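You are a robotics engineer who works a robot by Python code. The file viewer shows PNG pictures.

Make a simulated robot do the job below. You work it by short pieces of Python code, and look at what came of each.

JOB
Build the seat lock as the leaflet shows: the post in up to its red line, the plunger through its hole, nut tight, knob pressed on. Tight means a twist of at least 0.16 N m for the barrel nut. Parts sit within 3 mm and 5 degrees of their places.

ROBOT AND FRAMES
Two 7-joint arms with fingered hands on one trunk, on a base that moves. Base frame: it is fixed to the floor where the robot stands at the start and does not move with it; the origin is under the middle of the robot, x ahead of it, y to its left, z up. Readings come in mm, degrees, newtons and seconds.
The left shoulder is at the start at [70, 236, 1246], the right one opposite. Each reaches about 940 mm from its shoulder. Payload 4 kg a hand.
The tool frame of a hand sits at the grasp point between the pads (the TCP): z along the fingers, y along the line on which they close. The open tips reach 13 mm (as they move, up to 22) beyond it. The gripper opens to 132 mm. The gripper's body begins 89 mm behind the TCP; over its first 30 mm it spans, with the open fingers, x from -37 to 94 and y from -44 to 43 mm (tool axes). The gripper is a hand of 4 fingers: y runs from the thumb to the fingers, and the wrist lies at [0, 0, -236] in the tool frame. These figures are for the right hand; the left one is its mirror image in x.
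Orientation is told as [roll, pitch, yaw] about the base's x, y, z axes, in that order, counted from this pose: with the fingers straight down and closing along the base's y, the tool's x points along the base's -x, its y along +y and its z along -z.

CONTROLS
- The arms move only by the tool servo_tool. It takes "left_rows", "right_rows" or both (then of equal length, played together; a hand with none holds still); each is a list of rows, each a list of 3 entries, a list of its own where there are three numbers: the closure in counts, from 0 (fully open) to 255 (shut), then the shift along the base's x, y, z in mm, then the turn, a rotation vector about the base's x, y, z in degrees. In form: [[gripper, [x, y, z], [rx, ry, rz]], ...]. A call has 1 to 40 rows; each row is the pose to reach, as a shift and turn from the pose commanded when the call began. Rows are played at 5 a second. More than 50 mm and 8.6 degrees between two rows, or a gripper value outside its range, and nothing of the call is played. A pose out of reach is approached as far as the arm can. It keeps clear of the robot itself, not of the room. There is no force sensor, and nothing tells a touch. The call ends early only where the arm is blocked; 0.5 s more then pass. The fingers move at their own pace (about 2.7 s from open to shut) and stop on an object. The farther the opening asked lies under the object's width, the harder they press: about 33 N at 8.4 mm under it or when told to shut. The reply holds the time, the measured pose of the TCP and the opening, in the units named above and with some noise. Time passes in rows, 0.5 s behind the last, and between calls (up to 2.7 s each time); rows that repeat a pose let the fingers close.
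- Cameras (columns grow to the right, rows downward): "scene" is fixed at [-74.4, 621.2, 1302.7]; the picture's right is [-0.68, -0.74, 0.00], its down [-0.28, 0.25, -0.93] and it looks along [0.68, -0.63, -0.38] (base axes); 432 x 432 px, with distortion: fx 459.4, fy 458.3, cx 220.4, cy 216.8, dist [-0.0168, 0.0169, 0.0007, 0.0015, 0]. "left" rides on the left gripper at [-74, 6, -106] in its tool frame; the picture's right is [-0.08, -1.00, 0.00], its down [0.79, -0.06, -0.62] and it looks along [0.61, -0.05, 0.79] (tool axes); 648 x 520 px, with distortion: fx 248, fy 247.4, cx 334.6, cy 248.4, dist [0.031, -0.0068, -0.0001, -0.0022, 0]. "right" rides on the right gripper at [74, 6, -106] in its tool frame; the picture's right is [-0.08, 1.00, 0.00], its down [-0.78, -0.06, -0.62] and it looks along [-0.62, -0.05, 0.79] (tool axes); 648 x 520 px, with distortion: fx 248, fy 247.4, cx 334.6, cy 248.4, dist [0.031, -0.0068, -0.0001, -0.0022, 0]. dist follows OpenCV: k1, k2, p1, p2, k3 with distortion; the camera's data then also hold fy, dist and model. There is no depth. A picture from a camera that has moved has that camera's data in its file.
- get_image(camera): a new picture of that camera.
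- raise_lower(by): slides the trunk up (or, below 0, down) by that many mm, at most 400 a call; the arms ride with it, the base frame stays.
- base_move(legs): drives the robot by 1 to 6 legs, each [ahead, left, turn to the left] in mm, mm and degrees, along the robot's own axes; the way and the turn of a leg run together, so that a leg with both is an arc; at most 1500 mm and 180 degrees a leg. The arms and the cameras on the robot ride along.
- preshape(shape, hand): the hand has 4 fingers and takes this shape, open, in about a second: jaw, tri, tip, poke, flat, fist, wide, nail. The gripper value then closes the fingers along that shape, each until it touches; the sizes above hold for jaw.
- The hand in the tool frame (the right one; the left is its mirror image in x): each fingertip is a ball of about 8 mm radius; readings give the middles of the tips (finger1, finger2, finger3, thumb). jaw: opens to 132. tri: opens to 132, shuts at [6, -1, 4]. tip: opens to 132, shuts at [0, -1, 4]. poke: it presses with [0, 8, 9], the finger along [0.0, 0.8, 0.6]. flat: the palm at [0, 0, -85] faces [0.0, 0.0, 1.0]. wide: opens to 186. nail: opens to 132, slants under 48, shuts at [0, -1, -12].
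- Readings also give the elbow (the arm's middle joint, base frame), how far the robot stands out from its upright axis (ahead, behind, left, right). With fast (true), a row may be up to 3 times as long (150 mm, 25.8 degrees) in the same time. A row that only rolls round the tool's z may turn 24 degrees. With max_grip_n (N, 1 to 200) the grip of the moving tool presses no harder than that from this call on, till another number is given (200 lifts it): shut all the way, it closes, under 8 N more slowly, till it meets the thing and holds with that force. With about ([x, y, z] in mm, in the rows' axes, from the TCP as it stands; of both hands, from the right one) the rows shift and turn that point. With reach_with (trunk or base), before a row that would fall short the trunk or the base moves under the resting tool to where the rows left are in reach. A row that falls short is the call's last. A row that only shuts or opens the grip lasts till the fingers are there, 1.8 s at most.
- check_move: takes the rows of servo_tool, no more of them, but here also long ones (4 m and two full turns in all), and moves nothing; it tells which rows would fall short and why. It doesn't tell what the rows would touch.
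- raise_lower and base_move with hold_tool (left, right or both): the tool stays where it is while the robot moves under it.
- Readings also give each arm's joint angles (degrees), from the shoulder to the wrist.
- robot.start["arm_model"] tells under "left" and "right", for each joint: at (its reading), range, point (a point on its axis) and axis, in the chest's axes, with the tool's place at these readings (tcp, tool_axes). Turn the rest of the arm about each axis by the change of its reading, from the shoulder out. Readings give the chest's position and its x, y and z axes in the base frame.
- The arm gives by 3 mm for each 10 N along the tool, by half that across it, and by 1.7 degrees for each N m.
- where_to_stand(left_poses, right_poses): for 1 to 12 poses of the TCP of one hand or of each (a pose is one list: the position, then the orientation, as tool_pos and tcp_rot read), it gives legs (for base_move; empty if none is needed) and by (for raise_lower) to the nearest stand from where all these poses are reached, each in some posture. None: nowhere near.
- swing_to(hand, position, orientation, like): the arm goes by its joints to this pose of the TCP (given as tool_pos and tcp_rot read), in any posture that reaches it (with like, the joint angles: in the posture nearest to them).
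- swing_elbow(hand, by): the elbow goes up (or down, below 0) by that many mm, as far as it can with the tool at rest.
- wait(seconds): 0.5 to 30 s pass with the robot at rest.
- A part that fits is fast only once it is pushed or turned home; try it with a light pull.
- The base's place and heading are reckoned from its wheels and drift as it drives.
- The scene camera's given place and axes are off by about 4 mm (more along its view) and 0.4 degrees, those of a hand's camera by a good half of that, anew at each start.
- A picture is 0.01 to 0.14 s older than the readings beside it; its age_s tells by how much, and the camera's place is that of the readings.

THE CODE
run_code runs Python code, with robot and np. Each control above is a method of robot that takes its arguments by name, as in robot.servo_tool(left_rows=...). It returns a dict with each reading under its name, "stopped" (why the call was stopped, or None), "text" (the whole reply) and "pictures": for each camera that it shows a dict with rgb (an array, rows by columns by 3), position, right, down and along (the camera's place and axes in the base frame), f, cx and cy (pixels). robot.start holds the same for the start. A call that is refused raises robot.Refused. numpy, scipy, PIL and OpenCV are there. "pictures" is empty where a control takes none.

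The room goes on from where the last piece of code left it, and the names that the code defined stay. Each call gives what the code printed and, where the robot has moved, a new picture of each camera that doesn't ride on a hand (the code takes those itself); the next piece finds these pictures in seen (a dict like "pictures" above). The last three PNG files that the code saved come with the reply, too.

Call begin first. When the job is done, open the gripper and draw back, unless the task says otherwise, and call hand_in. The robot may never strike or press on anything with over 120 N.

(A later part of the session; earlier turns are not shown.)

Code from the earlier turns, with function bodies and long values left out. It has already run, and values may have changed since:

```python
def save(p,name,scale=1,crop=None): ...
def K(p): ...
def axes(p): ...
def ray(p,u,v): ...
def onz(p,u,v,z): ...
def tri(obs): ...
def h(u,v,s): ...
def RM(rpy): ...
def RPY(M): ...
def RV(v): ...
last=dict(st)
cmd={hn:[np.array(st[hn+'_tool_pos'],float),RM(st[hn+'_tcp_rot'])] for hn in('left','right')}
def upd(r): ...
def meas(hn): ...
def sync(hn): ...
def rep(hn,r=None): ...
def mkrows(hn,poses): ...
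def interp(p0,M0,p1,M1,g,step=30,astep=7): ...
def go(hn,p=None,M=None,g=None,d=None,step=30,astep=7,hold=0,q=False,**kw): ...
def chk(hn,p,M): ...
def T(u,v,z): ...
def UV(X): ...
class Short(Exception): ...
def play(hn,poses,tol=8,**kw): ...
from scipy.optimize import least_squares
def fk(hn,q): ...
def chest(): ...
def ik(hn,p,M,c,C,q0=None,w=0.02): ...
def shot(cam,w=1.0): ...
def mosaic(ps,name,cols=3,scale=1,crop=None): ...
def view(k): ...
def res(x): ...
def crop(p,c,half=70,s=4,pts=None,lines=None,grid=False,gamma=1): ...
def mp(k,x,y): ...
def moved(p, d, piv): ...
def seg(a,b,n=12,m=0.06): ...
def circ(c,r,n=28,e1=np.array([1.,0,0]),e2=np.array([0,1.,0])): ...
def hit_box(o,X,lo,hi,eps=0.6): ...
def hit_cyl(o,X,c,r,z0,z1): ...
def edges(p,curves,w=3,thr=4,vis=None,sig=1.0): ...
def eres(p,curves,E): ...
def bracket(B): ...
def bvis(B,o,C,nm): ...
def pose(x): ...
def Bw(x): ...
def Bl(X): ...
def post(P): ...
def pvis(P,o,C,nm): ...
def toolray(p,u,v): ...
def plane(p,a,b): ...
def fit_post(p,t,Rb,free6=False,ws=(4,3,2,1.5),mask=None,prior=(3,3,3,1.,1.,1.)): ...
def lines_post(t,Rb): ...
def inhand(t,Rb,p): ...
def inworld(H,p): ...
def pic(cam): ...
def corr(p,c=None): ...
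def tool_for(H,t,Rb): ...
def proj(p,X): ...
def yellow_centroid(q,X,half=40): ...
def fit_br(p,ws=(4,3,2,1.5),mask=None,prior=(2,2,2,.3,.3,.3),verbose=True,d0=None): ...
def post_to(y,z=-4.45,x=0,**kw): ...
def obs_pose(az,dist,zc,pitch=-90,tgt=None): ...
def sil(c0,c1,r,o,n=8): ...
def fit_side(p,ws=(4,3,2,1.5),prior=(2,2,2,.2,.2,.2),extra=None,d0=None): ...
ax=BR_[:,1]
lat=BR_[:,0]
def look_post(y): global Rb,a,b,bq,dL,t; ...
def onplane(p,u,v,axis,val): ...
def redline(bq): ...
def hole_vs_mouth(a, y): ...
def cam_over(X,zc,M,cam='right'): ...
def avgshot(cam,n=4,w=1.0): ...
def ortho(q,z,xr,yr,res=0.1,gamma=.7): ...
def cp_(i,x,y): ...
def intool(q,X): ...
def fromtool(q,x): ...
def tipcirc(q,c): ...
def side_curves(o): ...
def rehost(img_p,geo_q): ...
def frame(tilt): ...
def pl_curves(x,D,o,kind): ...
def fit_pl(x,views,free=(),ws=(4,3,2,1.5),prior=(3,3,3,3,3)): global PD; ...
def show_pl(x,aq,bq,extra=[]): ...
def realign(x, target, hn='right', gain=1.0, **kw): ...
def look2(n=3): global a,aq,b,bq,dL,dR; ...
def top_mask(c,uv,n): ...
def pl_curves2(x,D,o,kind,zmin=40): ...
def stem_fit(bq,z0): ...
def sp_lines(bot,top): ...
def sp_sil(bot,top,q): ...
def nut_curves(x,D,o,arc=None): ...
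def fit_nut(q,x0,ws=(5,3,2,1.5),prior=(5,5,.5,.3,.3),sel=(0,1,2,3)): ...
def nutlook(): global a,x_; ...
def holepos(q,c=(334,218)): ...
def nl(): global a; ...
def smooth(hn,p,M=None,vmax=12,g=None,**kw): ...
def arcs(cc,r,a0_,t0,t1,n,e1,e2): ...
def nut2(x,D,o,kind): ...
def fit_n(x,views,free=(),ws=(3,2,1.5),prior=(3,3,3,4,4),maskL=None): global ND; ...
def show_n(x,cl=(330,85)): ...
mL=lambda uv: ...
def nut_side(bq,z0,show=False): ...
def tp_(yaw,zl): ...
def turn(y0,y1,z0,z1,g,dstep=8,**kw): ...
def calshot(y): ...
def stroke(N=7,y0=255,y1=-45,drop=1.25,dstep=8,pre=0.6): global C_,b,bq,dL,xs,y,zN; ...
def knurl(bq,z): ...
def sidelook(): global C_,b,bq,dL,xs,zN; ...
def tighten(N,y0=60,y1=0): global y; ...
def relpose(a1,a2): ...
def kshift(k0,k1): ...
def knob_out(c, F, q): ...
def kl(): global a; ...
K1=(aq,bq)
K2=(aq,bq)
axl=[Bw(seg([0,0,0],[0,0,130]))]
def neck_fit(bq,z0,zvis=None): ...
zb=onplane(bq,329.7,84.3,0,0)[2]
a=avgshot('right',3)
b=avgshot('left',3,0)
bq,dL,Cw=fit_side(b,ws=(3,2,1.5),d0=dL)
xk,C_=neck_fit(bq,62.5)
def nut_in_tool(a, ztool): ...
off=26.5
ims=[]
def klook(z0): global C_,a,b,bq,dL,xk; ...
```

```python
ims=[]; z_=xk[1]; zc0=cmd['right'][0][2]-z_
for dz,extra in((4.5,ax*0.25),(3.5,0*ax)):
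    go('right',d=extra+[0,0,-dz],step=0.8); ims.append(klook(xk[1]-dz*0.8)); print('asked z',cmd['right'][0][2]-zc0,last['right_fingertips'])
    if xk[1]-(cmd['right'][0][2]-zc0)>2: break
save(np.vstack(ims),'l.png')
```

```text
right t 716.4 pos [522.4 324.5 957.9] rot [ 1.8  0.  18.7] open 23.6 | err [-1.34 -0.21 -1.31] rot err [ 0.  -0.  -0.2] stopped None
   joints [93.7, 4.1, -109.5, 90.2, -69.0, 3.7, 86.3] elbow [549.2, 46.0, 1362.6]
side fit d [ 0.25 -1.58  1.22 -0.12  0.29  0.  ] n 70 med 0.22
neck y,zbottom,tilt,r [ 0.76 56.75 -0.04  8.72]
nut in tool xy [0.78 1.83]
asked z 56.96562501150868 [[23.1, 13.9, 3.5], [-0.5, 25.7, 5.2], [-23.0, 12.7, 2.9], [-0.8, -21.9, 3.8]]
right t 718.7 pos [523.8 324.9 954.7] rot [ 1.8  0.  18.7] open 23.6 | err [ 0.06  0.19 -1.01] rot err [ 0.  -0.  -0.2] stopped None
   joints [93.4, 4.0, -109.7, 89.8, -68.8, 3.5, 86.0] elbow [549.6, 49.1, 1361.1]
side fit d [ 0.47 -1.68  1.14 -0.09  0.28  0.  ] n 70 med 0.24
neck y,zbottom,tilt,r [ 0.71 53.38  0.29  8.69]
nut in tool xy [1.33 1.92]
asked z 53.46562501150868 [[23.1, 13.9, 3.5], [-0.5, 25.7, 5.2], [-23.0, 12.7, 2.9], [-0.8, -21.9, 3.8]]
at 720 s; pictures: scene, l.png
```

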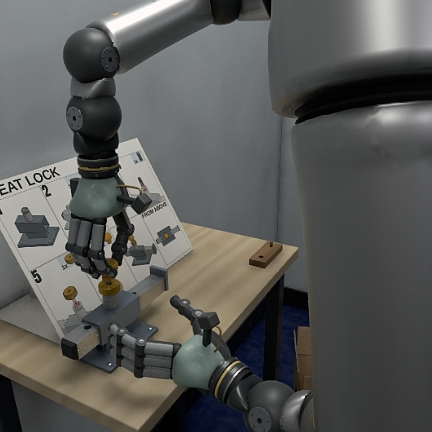

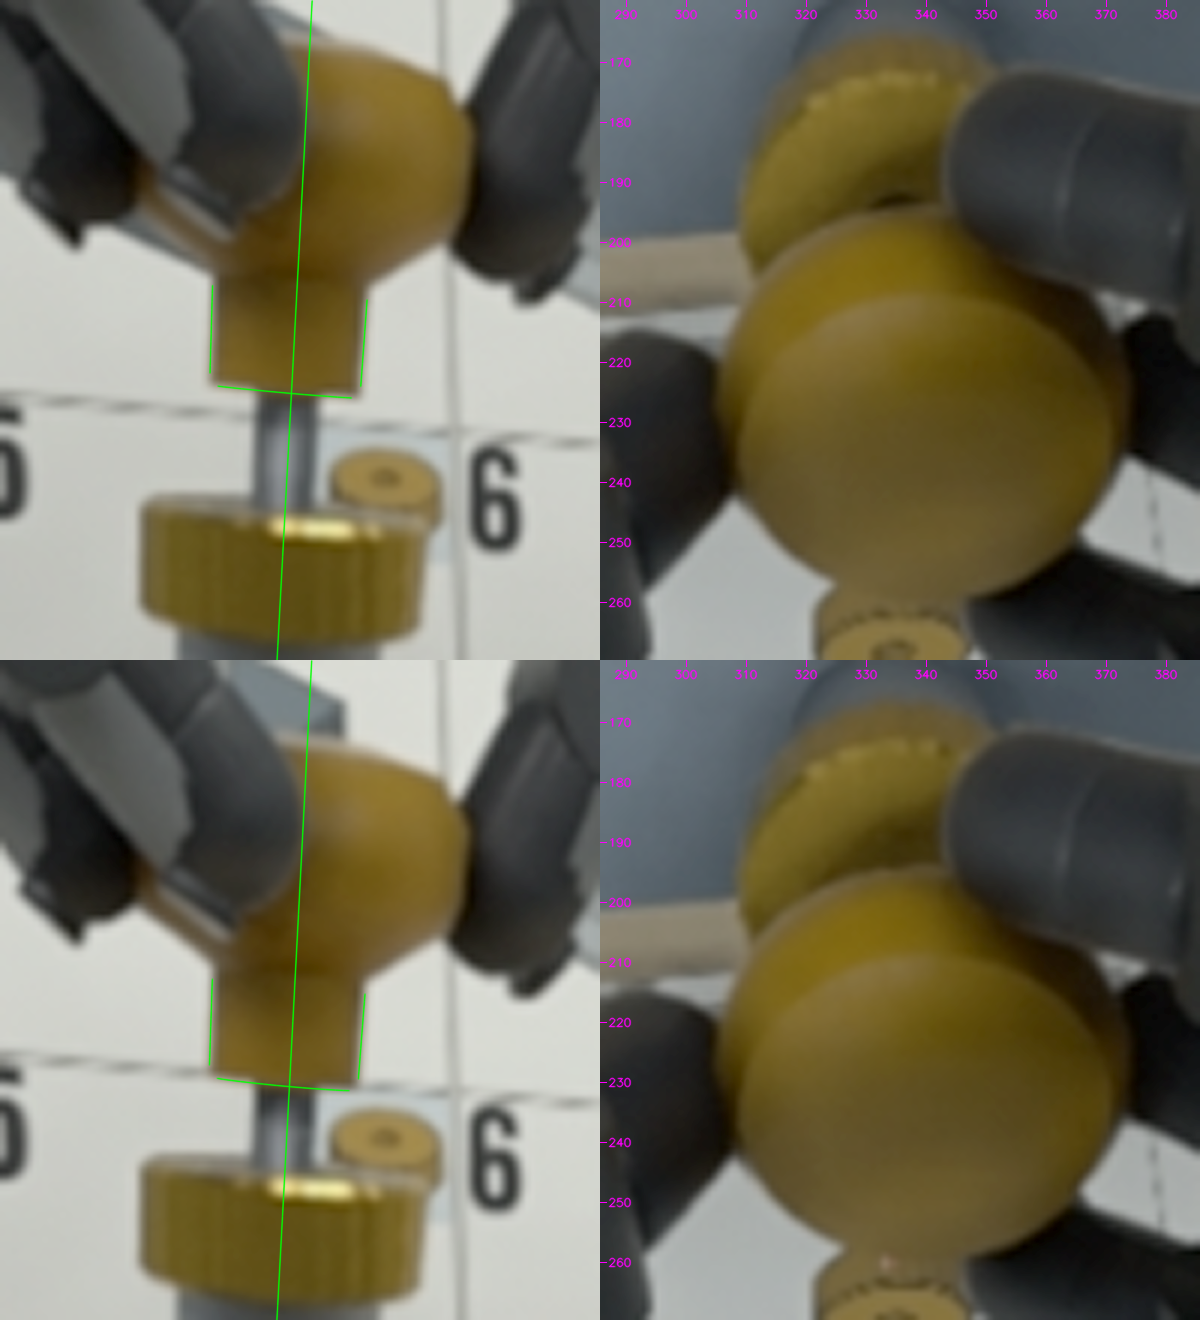

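```python
ims=[]
for i in range(4):
    go('right',d=-ax*(0.3 if i==0 else 0)+[0,0,-2.5],step=0.8,q=True); ims.append(klook(xk[1]-1.3)); lag=xk[1]-(cmd['right'][0][2]-zc0); print('asked z',cmd['right'][0][2]-zc0,'lag',lag,last['right_fingertips'])
    if lag>3.5: break
mosaic(ims,'l.png',2,0.8)
```

```text
side fit d [ 0.3  -1.68  1.2  -0.08  0.29  0.01] n 71 med 0.24
neck y,zbottom,tilt,r [ 0.75 51.45 -0.3   8.66]
nut in tool xy [1.27 1.87]
asked z 50.96562501150868 lag 0.4829952301392879 [[23.1, 13.9, 3.5], [-0.5, 25.7, 5.2], [-23.0, 12.7, 2.9], [-0.8, -21.9, 3.8]]
side fit d [ 0.3  -1.58  1.19 -0.11  0.29 -0.  ] n 70 med 0.22
neck y,zbottom,tilt,r [ 0.38 48.43  0.9   8.67]
nut in tool xy [1.05 2.29]
asked z 48.46562501150868 lag -0.03601928787730202 [[23.1, 13.9, 3.5], [-0.5, 25.7, 5.2], [-23.0, 12.7, 2.9], [-0.8, -21.9, 3.8]]
side fit d [ 0.3  -1.72  1.24 -0.1   0.25 -0.  ] n 69 med 0.22
neck y,zbottom,tilt,r [ 0.27 48.41  0.24  8.66]
nut in tool xy [1.13 2.22]
asked z 45.96562501150868 lag 2.4394585916244864 [[22.5, 12.0, 3.8], [-0.5, 25.7, 5.2], [-23.0, 12.7, 2.9], [-0.8, -21.9, 3.8]]
side fit d [ 0.5  -1.41  1.29 -0.13  0.18  0.01] n 69 med 0.24
neck y,zbottom,tilt,r [ 0.32 48.36 -0.08  8.65]
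nut in tool xy [1.   2.19]
asked z 43.46562501150868 lag 4.89629840010177 [[23.1, 13.8, 4.9], [-0.5, 25.7, 5.2], [-23.0, 12.7, 2.9], [-0.8, -21.9, 3.8]]
at 728 s; pictures: scene, l.png
```

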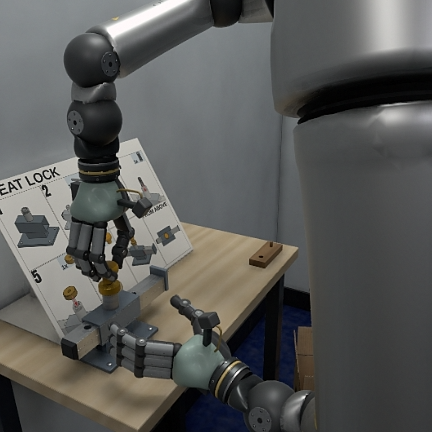

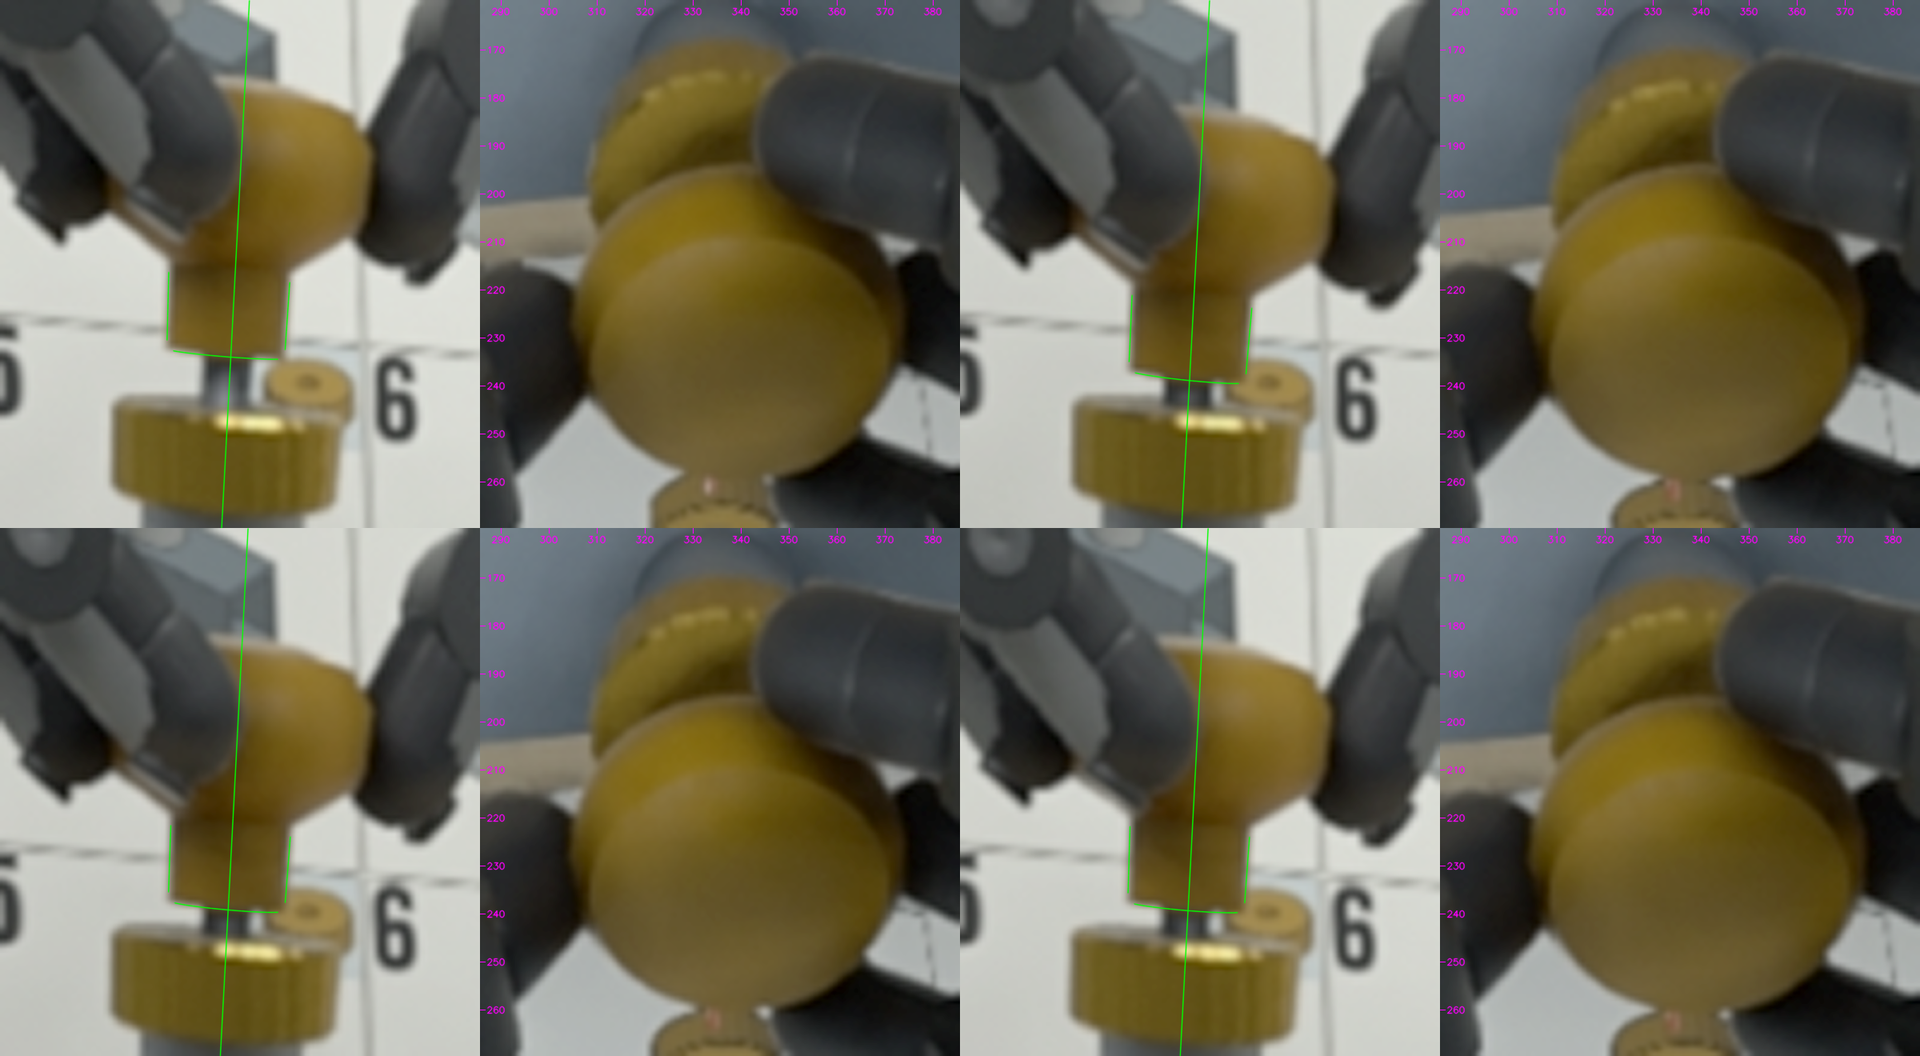

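```python
im=klook(48.4)
save(im,'k1.png') if True else None
import os,glob
print(sorted(glob.glob('*.png'),key=os.path.getmtime)[-60:])
print(os.getcwd())
```

```text
side fit d [ 0.52 -1.63  1.29 -0.09  0.21  0.01] n 70 med 0.25
neck y,zbottom,tilt,r [ 0.3  48.37  0.04  8.66]
nut in tool xy [0.99 2.16]
['s.png', 'l2.png', 'l0.png', 'm.png', 'r0.png', 'r.png', 'l.png', 'k1.png']
/workdir/runs/start0
at 729 s; pictures: scene, k1.png
```

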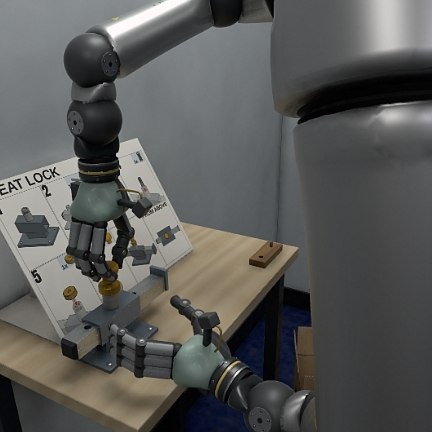

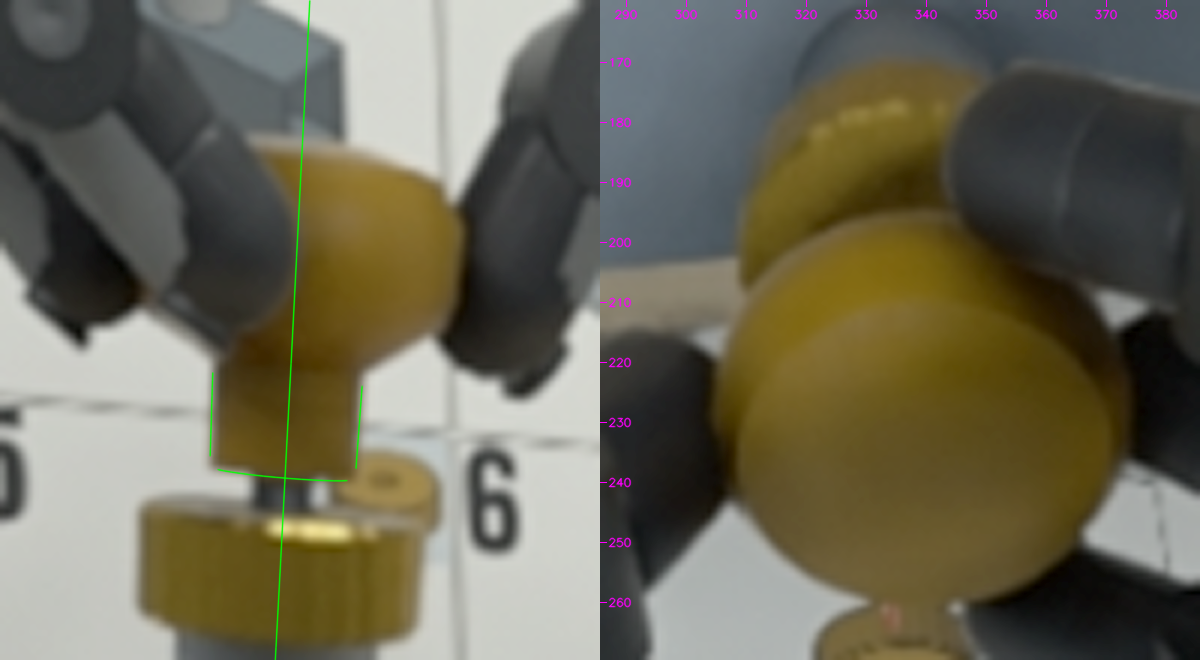

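```python
go('right',g=245,hold=4,max_grip_n=30)
im0=klook(48.4)
go('right',d=[0,0,-2.5],hold=3,tol=14)
im=klook(48.0)
print('asked neck z',cmd['right'][0][2]-zc0,'lag',meas('right')[0][2]-cmd['right'][0][2])
save(np.vstack([im0,im]),'k1.png')
```

```text
right t 730.1 pos [523.8 323.6 948.5] rot [ 1.8  0.  18.7] open 23.4 | err [-0.03 -0.83  2.79] rot err [ 0.  -0.  -0.2] stopped None
   joints [92.6, 3.9, -110.1, 89.1, -68.3, 3.0, 85.5] elbow [550.1, 49.7, 1361.1]
side fit d [ 0.45 -1.55  1.33 -0.09  0.2   0.  ] n 68 med 0.24
neck y,zbottom,tilt,r [ 0.48 48.37 -0.35  8.65]
nut in tool xy [0.77 2.41]
right t 732.0 pos [523.7 323.7 948.2] rot [ 1.8 -0.1 18.7] open 23.4 | err [-0.13 -0.73  4.99] rot err [ 0.03 -0.1  -0.2 ] stopped None
   joints [92.6, 3.8, -110.1, 89.0, -68.3, 2.9, 85.5] elbow [554.2, 50.3, 1358.5]
side fit d [ 1.1  -2.27  0.43 -0.1   0.14  0.01] n 69 med 0.28
neck y,zbottom,tilt,r [ 0.54 48.43 -0.24  8.67]
nut in tool xy [0.57 2.18]
asked neck z 40.96562501150868 lag 4.99009365783138
at 733 s; pictures: scene, k1.png
```

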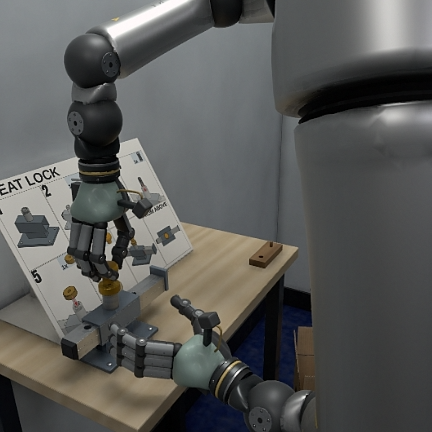

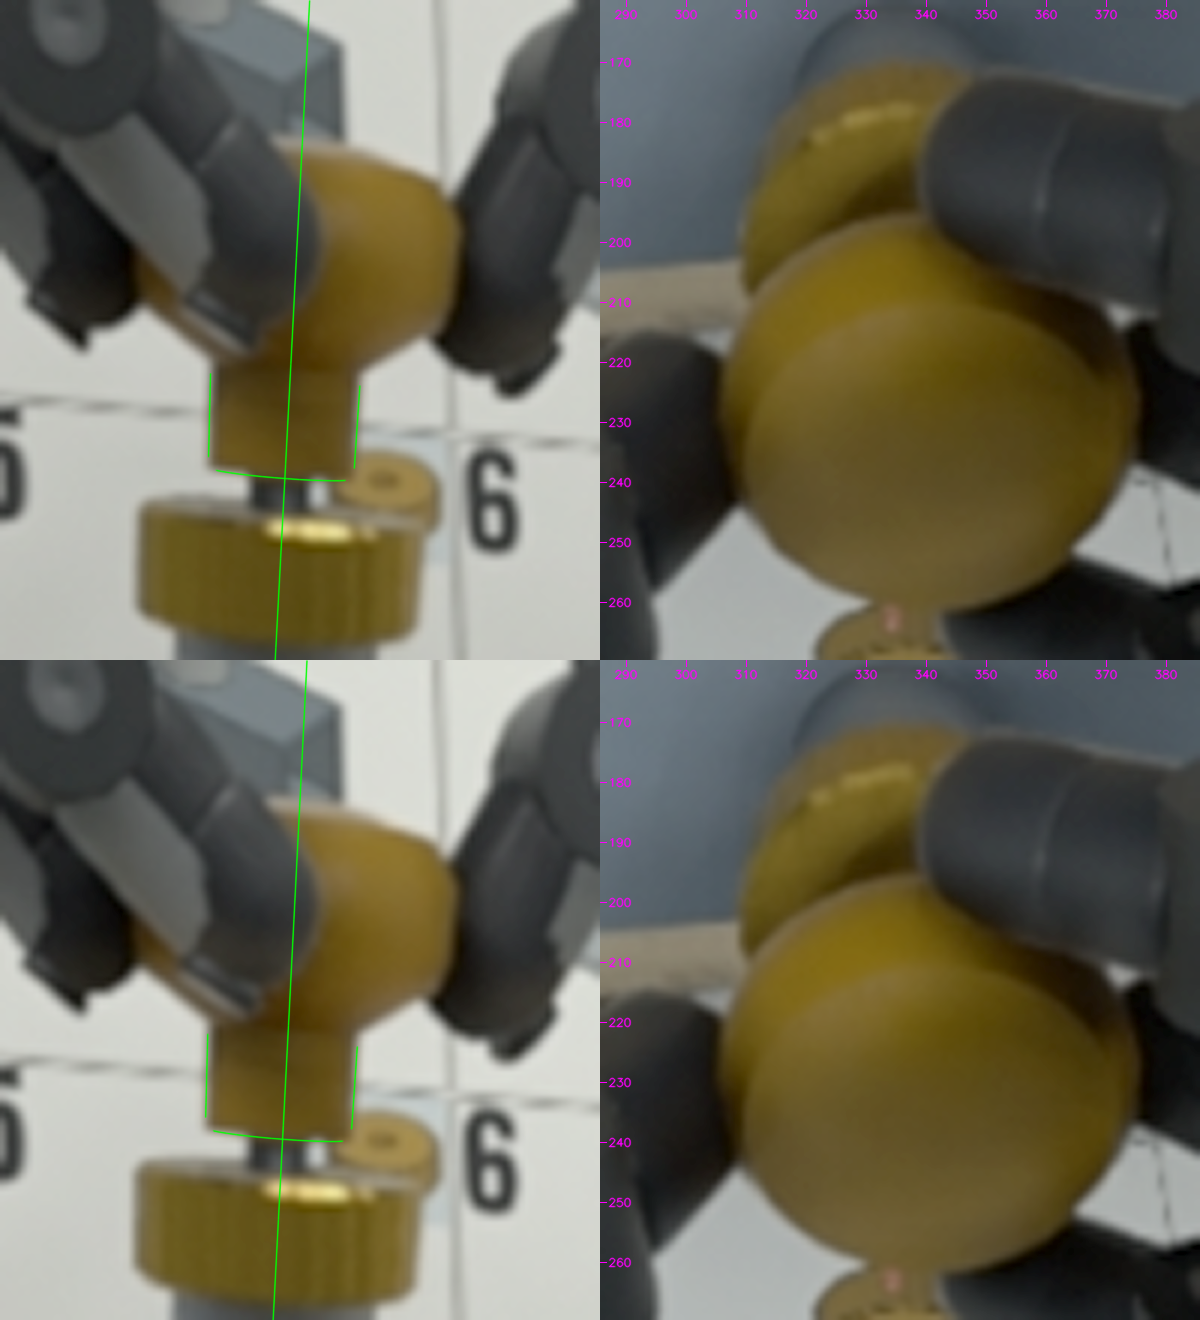

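```python
go('right',d=[0,0,-3],hold=3,tol=16)
im=klook(48.0)
print('asked neck z',cmd['right'][0][2]-zc0,'lag',meas('right')[0][2]-cmd['right'][0][2], last['right_fingertips'])
save(im,'k1.png')
```

```text
right t 733.9 pos [523.  323.8 946.8] rot [ 2.  -0.2 18.6] open 24.5 | err [-0.83 -0.63  6.59] rot err [ 0.25 -0.13 -0.3 ] stopped None
   joints [92.4, 4.1, -110.1, 89.0, -68.0, 2.8, 85.3] elbow [547.9, 47.4, 1354.6]
side fit d [ 1.14 -2.42  0.61 -0.14  0.19  0.  ] n 70 med 0.21
neck y,zbottom,tilt,r [ 0.5  48.49 -0.78  8.65]
nut in tool xy [0.23 3.11]
asked neck z 37.96562501150868 lag 6.49009365783138 [[22.6, 11.4, 3.0], [-0.1, 26.6, 5.9], [-23.0, 9.6, 2.5], [-0.4, -20.3, 2.4]]
at 735 s; pictures: scene, k1.png
```

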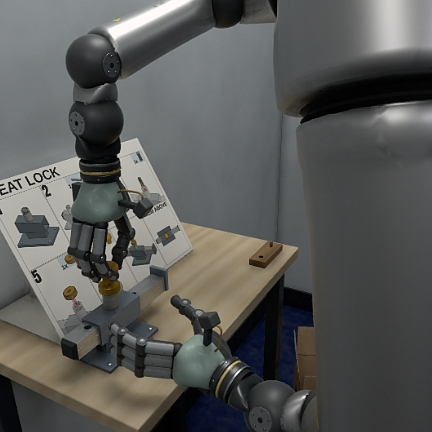

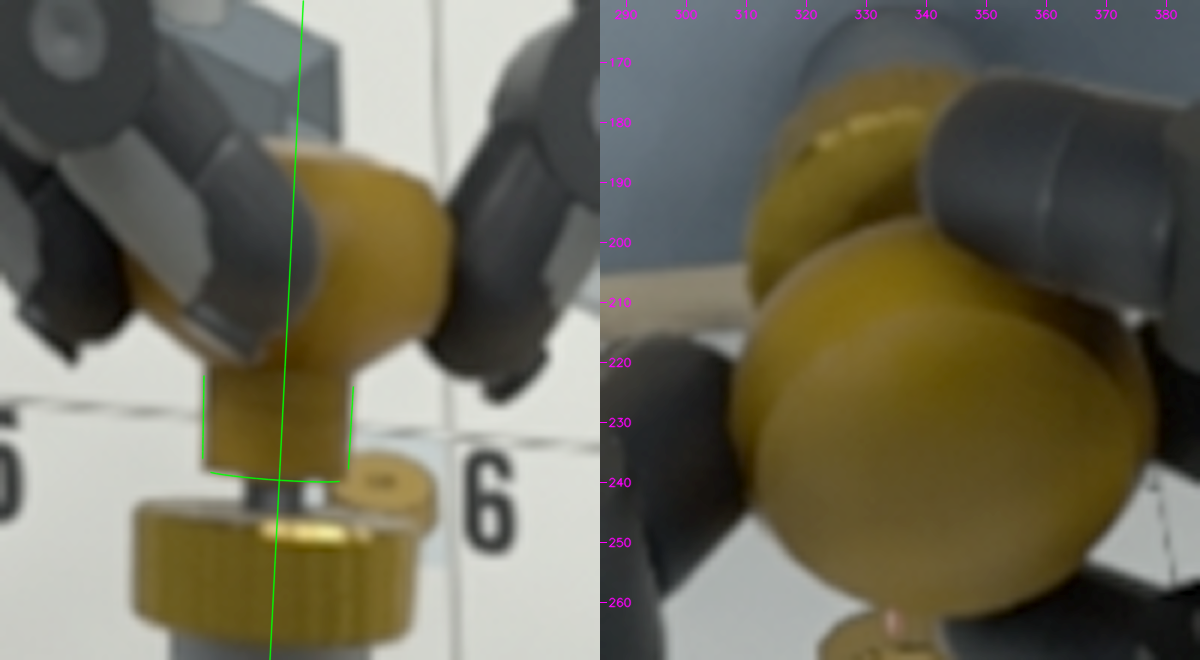

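```python
go('right',d=[0,0,7.5],hold=2,tol=16,step=4)
ims=[klook(48.4)]
print('asked neck z',cmd['right'][0][2]-zc0,'lag',meas('right')[0][2]-cmd['right'][0][2], last['right_fingertips'])
log=[]
for i in range(4):
    go('right',d=[0,0,1.5],hold=2,q=True)
    zz=xk[1]
    im=klook(max(zz, min(zz+1.5,cmd['right'][0][2]-zc0+1.5)))
    zs=np.mean([meas('right')[0][2]])
    print(' asked neck z %.2f neck %.2f lag %.2f'%(cmd['right'][0][2]-zc0,xk[1],zs-cmd['right'][0][2]))
    ims.append(im)
save(np.vstack([np.hstack([ims[1][:,:600],ims[2][:,:600]]),np.hstack([ims[3][:,:600],ims[4][:,:600]])]),'k1.png')
```

```text
right t 735.8 pos [523.  322.5 948.3] rot [ 1.8  0.1 18.7] open 24.5 | err [-0.83 -1.93  0.59] rot err [-0.03  0.09 -0.2 ] stopped None
   joints [92.5, 4.2, -109.9, 89.3, -68.3, 2.9, 85.4] elbow [552.3, 49.1, 1357.6]
side fit d [ 1.03 -2.2   0.32 -0.12  0.26  0.01] n 69 med 0.25
neck y,zbottom,tilt,r [ 0.75 48.57 -1.24  8.69]
nut in tool xy [0.64 3.03]
asked neck z 45.46562501150868 lag 0.6900936578313122 [[22.6, 11.4, 3.0], [-0.1, 26.6, 5.9], [-23.5, 11.1, 2.1], [-0.4, -20.3, 2.4]]
side fit d [ 1.08 -2.24  0.22 -0.1   0.19  0.  ] n 69 med 0.19
neck y,zbottom,tilt,r [ 0.82 48.5  -1.06  8.69]
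nut in tool xy [0.67 2.88]
 asked neck z 46.97 neck 48.50 lag -0.61
side fit d [ 1.04 -2.28  0.24 -0.11  0.2   0.  ] n 68 med 0.22
neck y,zbottom,tilt,r [ 0.82 48.59 -1.61  8.7 ]
nut in tool xy [0.6  2.84]
 asked neck z 48.47 neck 48.59 lag -2.01
side fit d [ 1.15 -1.97  0.68 -0.12  0.13  0.  ] n 69 med 0.19
neck y,zbottom,tilt,r [ 0.93 48.82 -1.16  8.7 ]
nut in tool xy [0.68 2.86]
 asked neck z 49.97 neck 48.82 lag -2.51
side fit d [ 0.88 -1.54  0.4  -0.12  0.2   0.  ] n 67 med 0.2
neck y,zbottom,tilt,r [ 0.94 49.48 -1.42  8.7 ]
nut in tool xy [0.84 2.84]
 asked neck z 51.47 neck 49.48 lag -4.21
at 744 s; pictures: scene, k1.png
```

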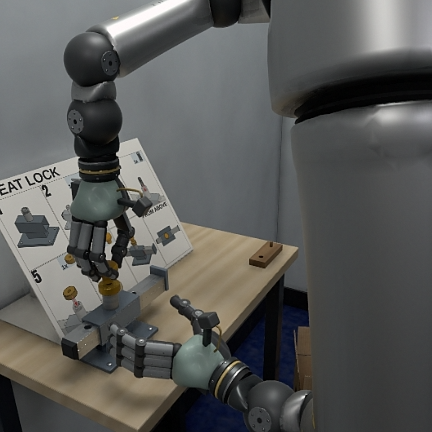

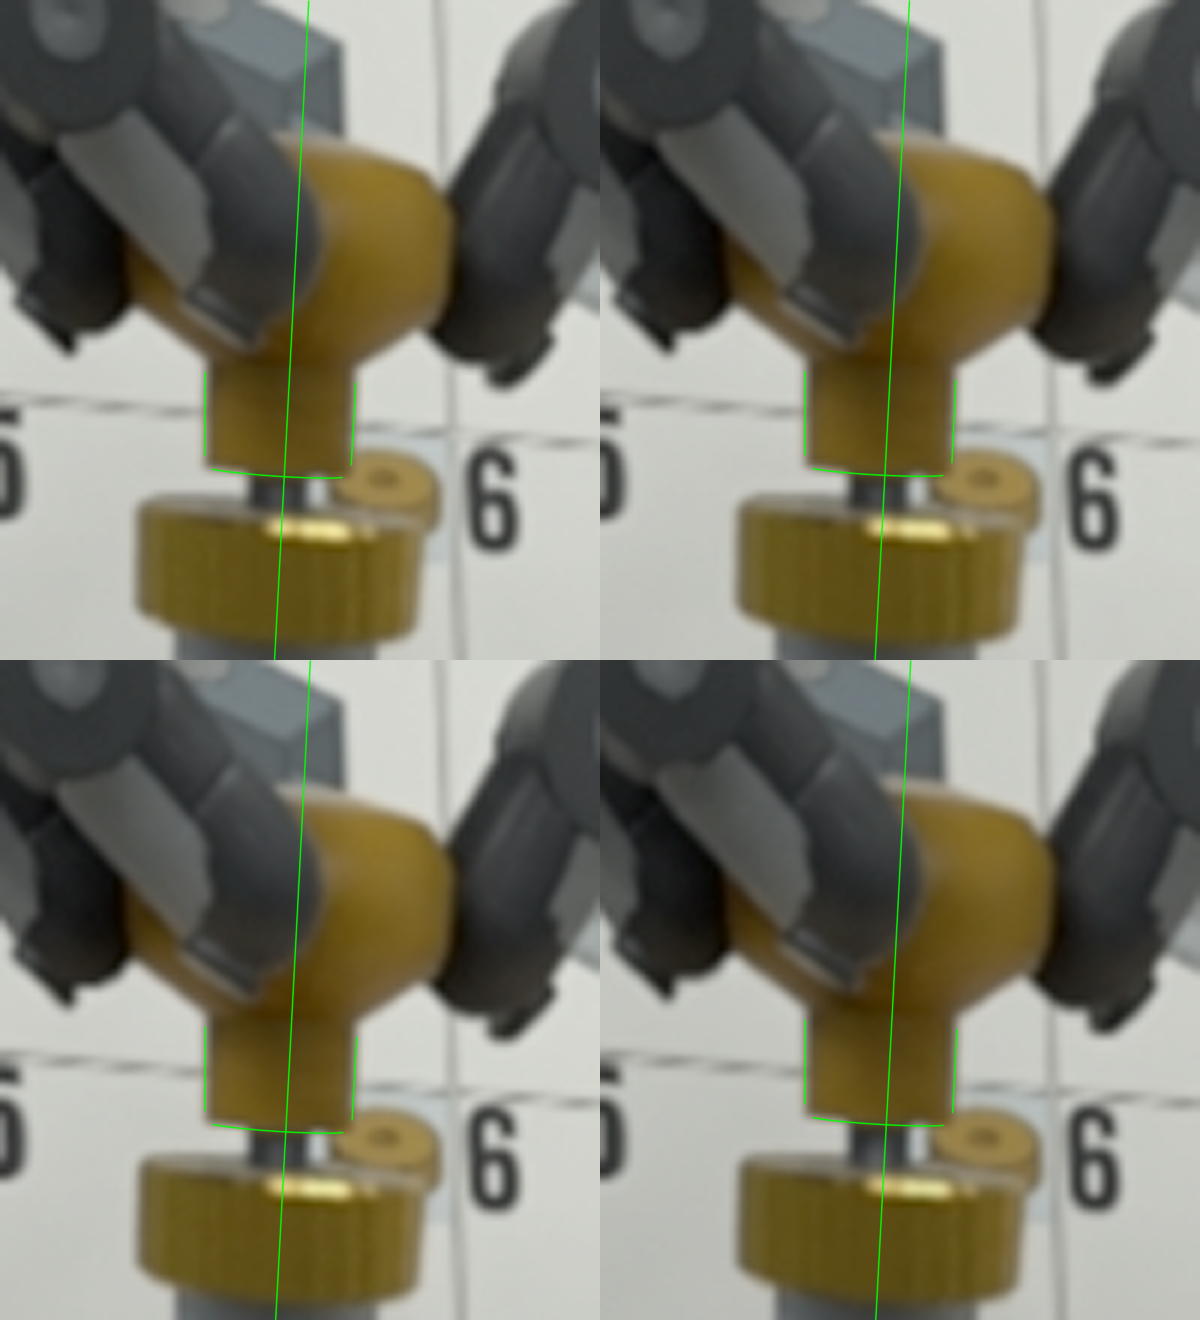

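```python
def avgerr(n=5):
    E=[]
    for i in range(n):
        upd(robot.wait(seconds=0.5)); E.append(meas('right')[0]-cmd['right'][0])
    return np.mean(E,0)
e=avgerr(4); print('err',e)
go('right',d=[e[0]*0.9,(e[1]+0.4)*0.9,0],hold=2,q=True)
ims=[]
def step(dz):
    if dz: go('right',d=[0,0,dz],hold=2,q=True)
    e=avgerr(3)
    z0=max(48.4,cmd['right'][0][2]+e[2]-zref)
    im=klook(z0)
    print(' >> asked %.2f neck %.2f tcp-neck %.2f err'%(cmd['right'][0][2]-zc0,xk[1],cmd['right'][0][2]+e[2]-xk[1]),e)
    ims.append(im[:,:600])
zref=cmd['right'][0][2]+e[2]-xk[1]
for dz in (0,1.5,1.5): step(dz)
save(np.hstack(ims),'k1.png')
```

```text
err [-0.63  0.57 -4.21]
side fit d [ 0.87 -1.3   0.39 -0.15  0.16  0.01] n 69 med 0.21
neck y,zbottom,tilt,r [ 0.95 49.54 -1.62  8.7 ]
nut in tool xy [0.86 2.78]
 >> asked 51.47 neck 49.54 tcp-neck 899.96 err [-0.06 -0.27 -4.21]
side fit d [ 0.92 -1.58  0.23 -0.12  0.25  0.01] n 70 med 0.2
neck y,zbottom,tilt,r [ 0.85 49.6  -1.86  8.7 ]
nut in tool xy [0.78 2.59]
 >> asked 52.97 neck 49.60 tcp-neck 900.20 err [-0.26 -0.2  -5.41]
side fit d [ 0.81 -1.44  0.41 -0.13  0.21  0.  ] n 69 med 0.24
neck y,zbottom,tilt,r [ 0.94 49.72 -1.69  8.72]
nut in tool xy [0.89 2.74]
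 >> asked 54.47 neck 49.72 tcp-neck 901.78 err [ 0.84 -0.7  -5.21]
at 755 s; pictures: scene, k1.png
```

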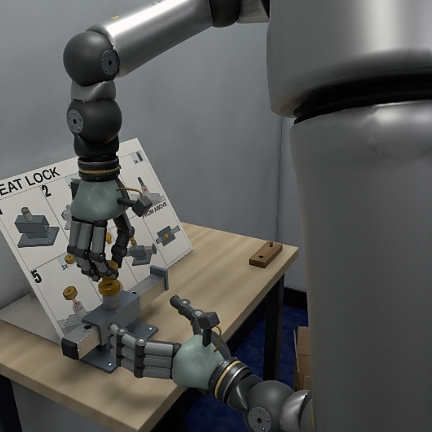

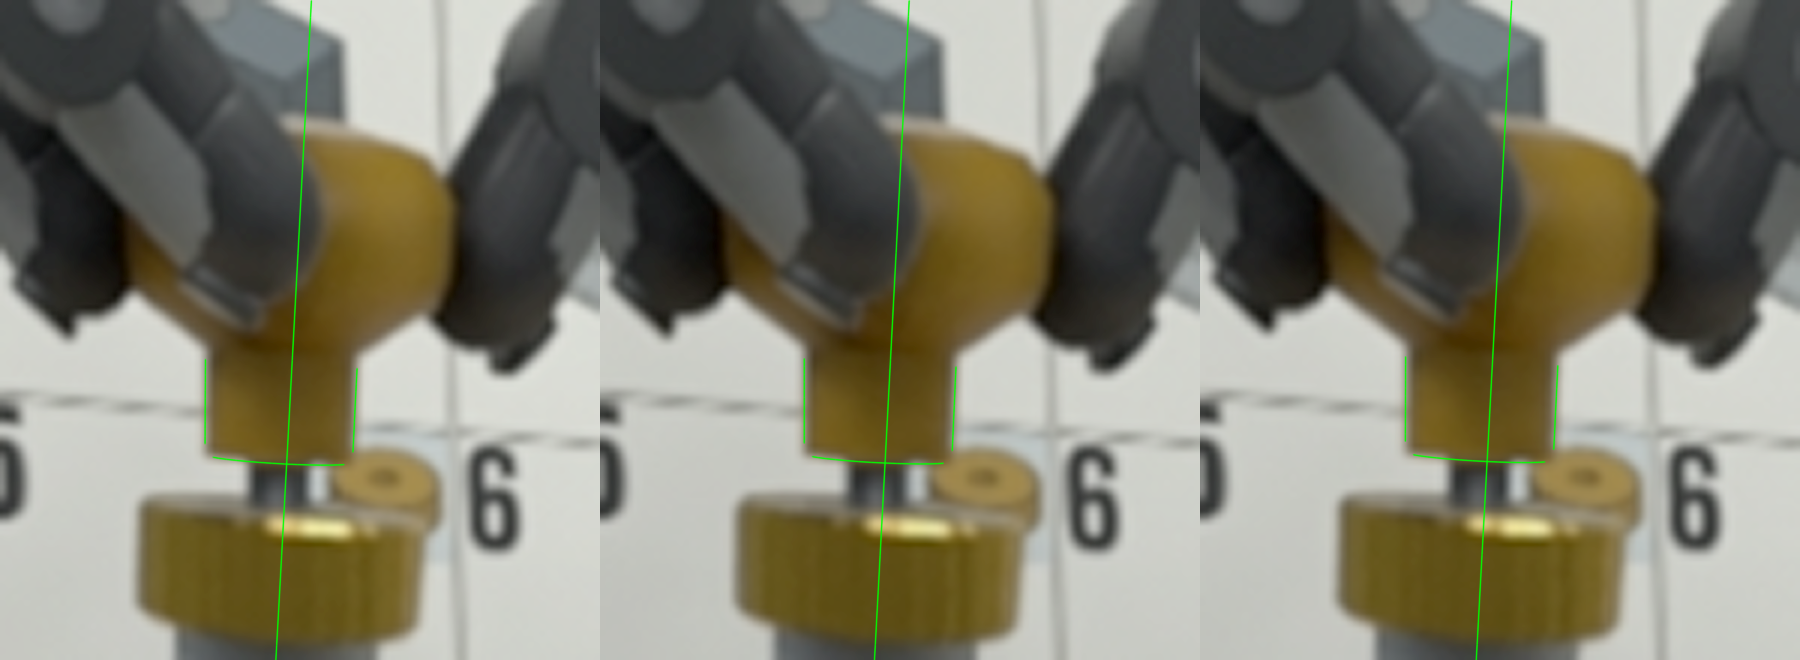

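```python
ims=[]
zref=900.0
for dz in (-4,-3,-3): step(dz)
save(np.hstack(ims),'k1.png')
```

```text
side fit d [ 0.94 -1.59  0.24 -0.12  0.23  0.01] n 69 med 0.18
neck y,zbottom,tilt,r [ 0.83 49.39 -1.14  8.66]
nut in tool xy [0.87 2.66]
 >> asked 50.47 neck 49.39 tcp-neck 901.61 err [ 0.74 -0.6  -1.71]
side fit d [ 0.85 -1.56  0.16 -0.09  0.24  0.  ] n 69 med 0.22
neck y,zbottom,tilt,r [ 0.8  48.82 -1.23  8.66]
nut in tool xy [0.83 2.68]
 >> asked 47.47 neck 48.82 tcp-neck 899.62 err [ 0.74 -1.5  -1.28]
side fit d [ 1.04 -1.66  1.04 -0.11  0.18  0.  ] n 70 med 0.24
neck y,zbottom,tilt,r [ 0.84 48.51 -1.09  8.71]
nut in tool xy [0.75 2.68]
 >> asked 44.47 neck 48.51 tcp-neck 899.29 err [ 0.64 -1.1   1.09]
at 765 s; pictures: scene, k1.png
```

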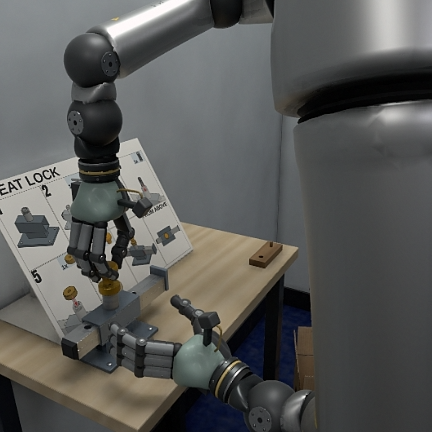

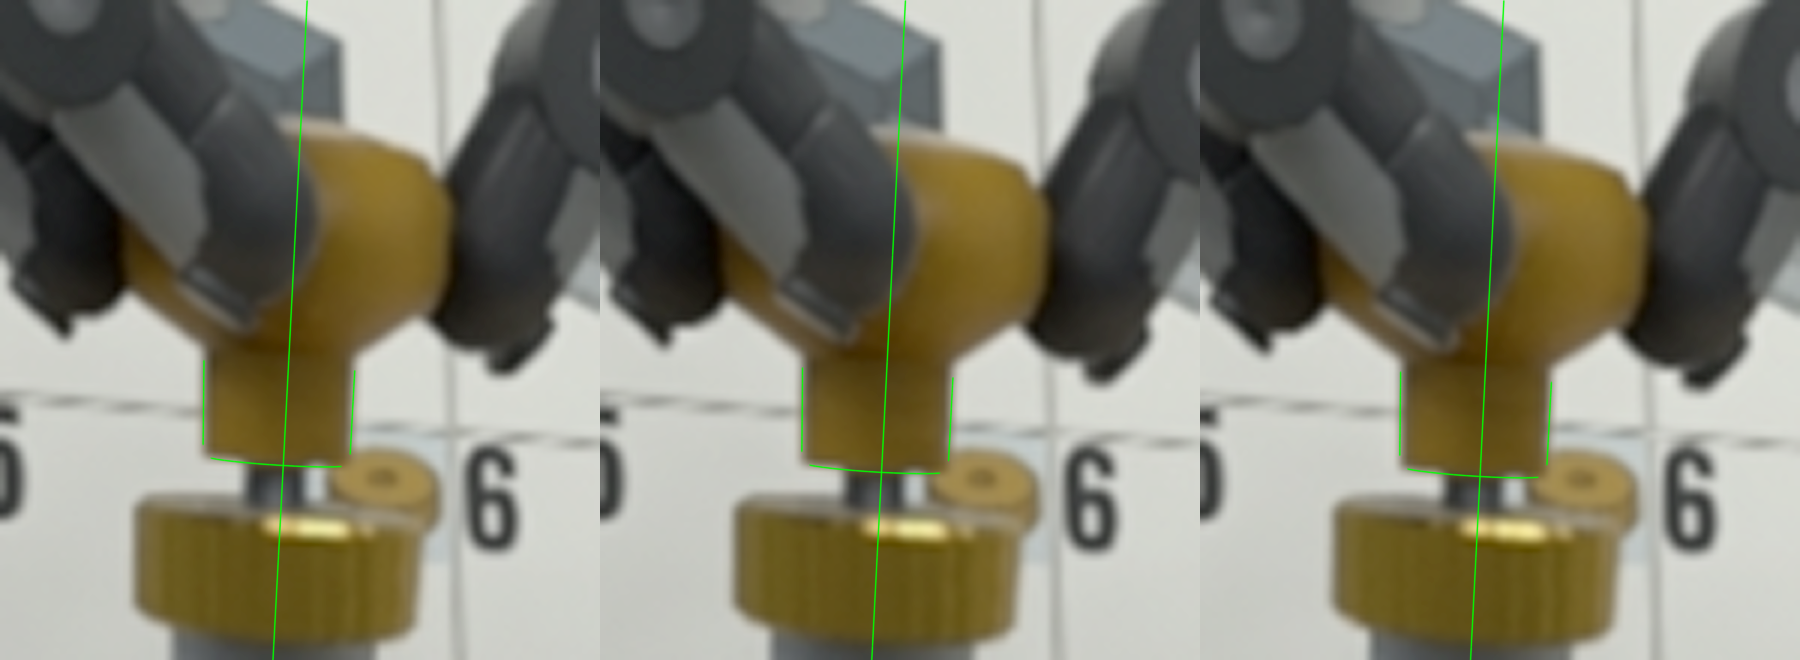

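```python
go('right',d=[0,0,1.5],hold=1,q=True)
go('right',g=140,hold=6)
go('right',d=[0,0,60],step=15)
b=avgshot('left',3); bq,dL,Cw=fit_side(b,ws=(3,2,1.5),d0=dL); xk,C_=neck_fit(bq,48.4); xn,Cn=nut_side(bq,44.2)
a=avgshot('right',3)
save(crop(bq,(330,130),(90,90),6,lines=axl+C_+Cn,gamma=.75),'k1.png'); save(a,'r.png',2); save(b,'l.png',2)
```

```text
right t 768.1 pos [522.7 325.5 947. ] rot [ 1.8  0.  18.7] open 59.3 | err [-0.56  0.2  -1.21] rot err [ 0.  -0.  -0.2] stopped None
   joints [92.3, 3.8, -109.8, 89.0, -68.6, 2.6, 85.5] elbow [547.7, 50.9, 1357.3]
right t 769.5 pos [ 521.8  325.3 1007.1] rot [ 1.8  0.  18.7] open 59.3 | err [-1.46 -0.   -1.11] rot err [ 0.  -0.  -0.2] stopped None
   joints [101.7, 4.3, -109.9, 93.8, -68.5, 10.3, 89.7] elbow [547.2, 45.6, 1408.1]
side fit d [ 0.44 -1.67  1.15 -0.11  0.12  0.  ] n 71 med 0.23
neck y,zbottom,tilt,r [-0.4  48.26  0.46  8.72]
nut y,ztop,tilt [-0.04 44.17  0.29]
at 772 s; pictures: scene, k1.png, r.png, l.png
```

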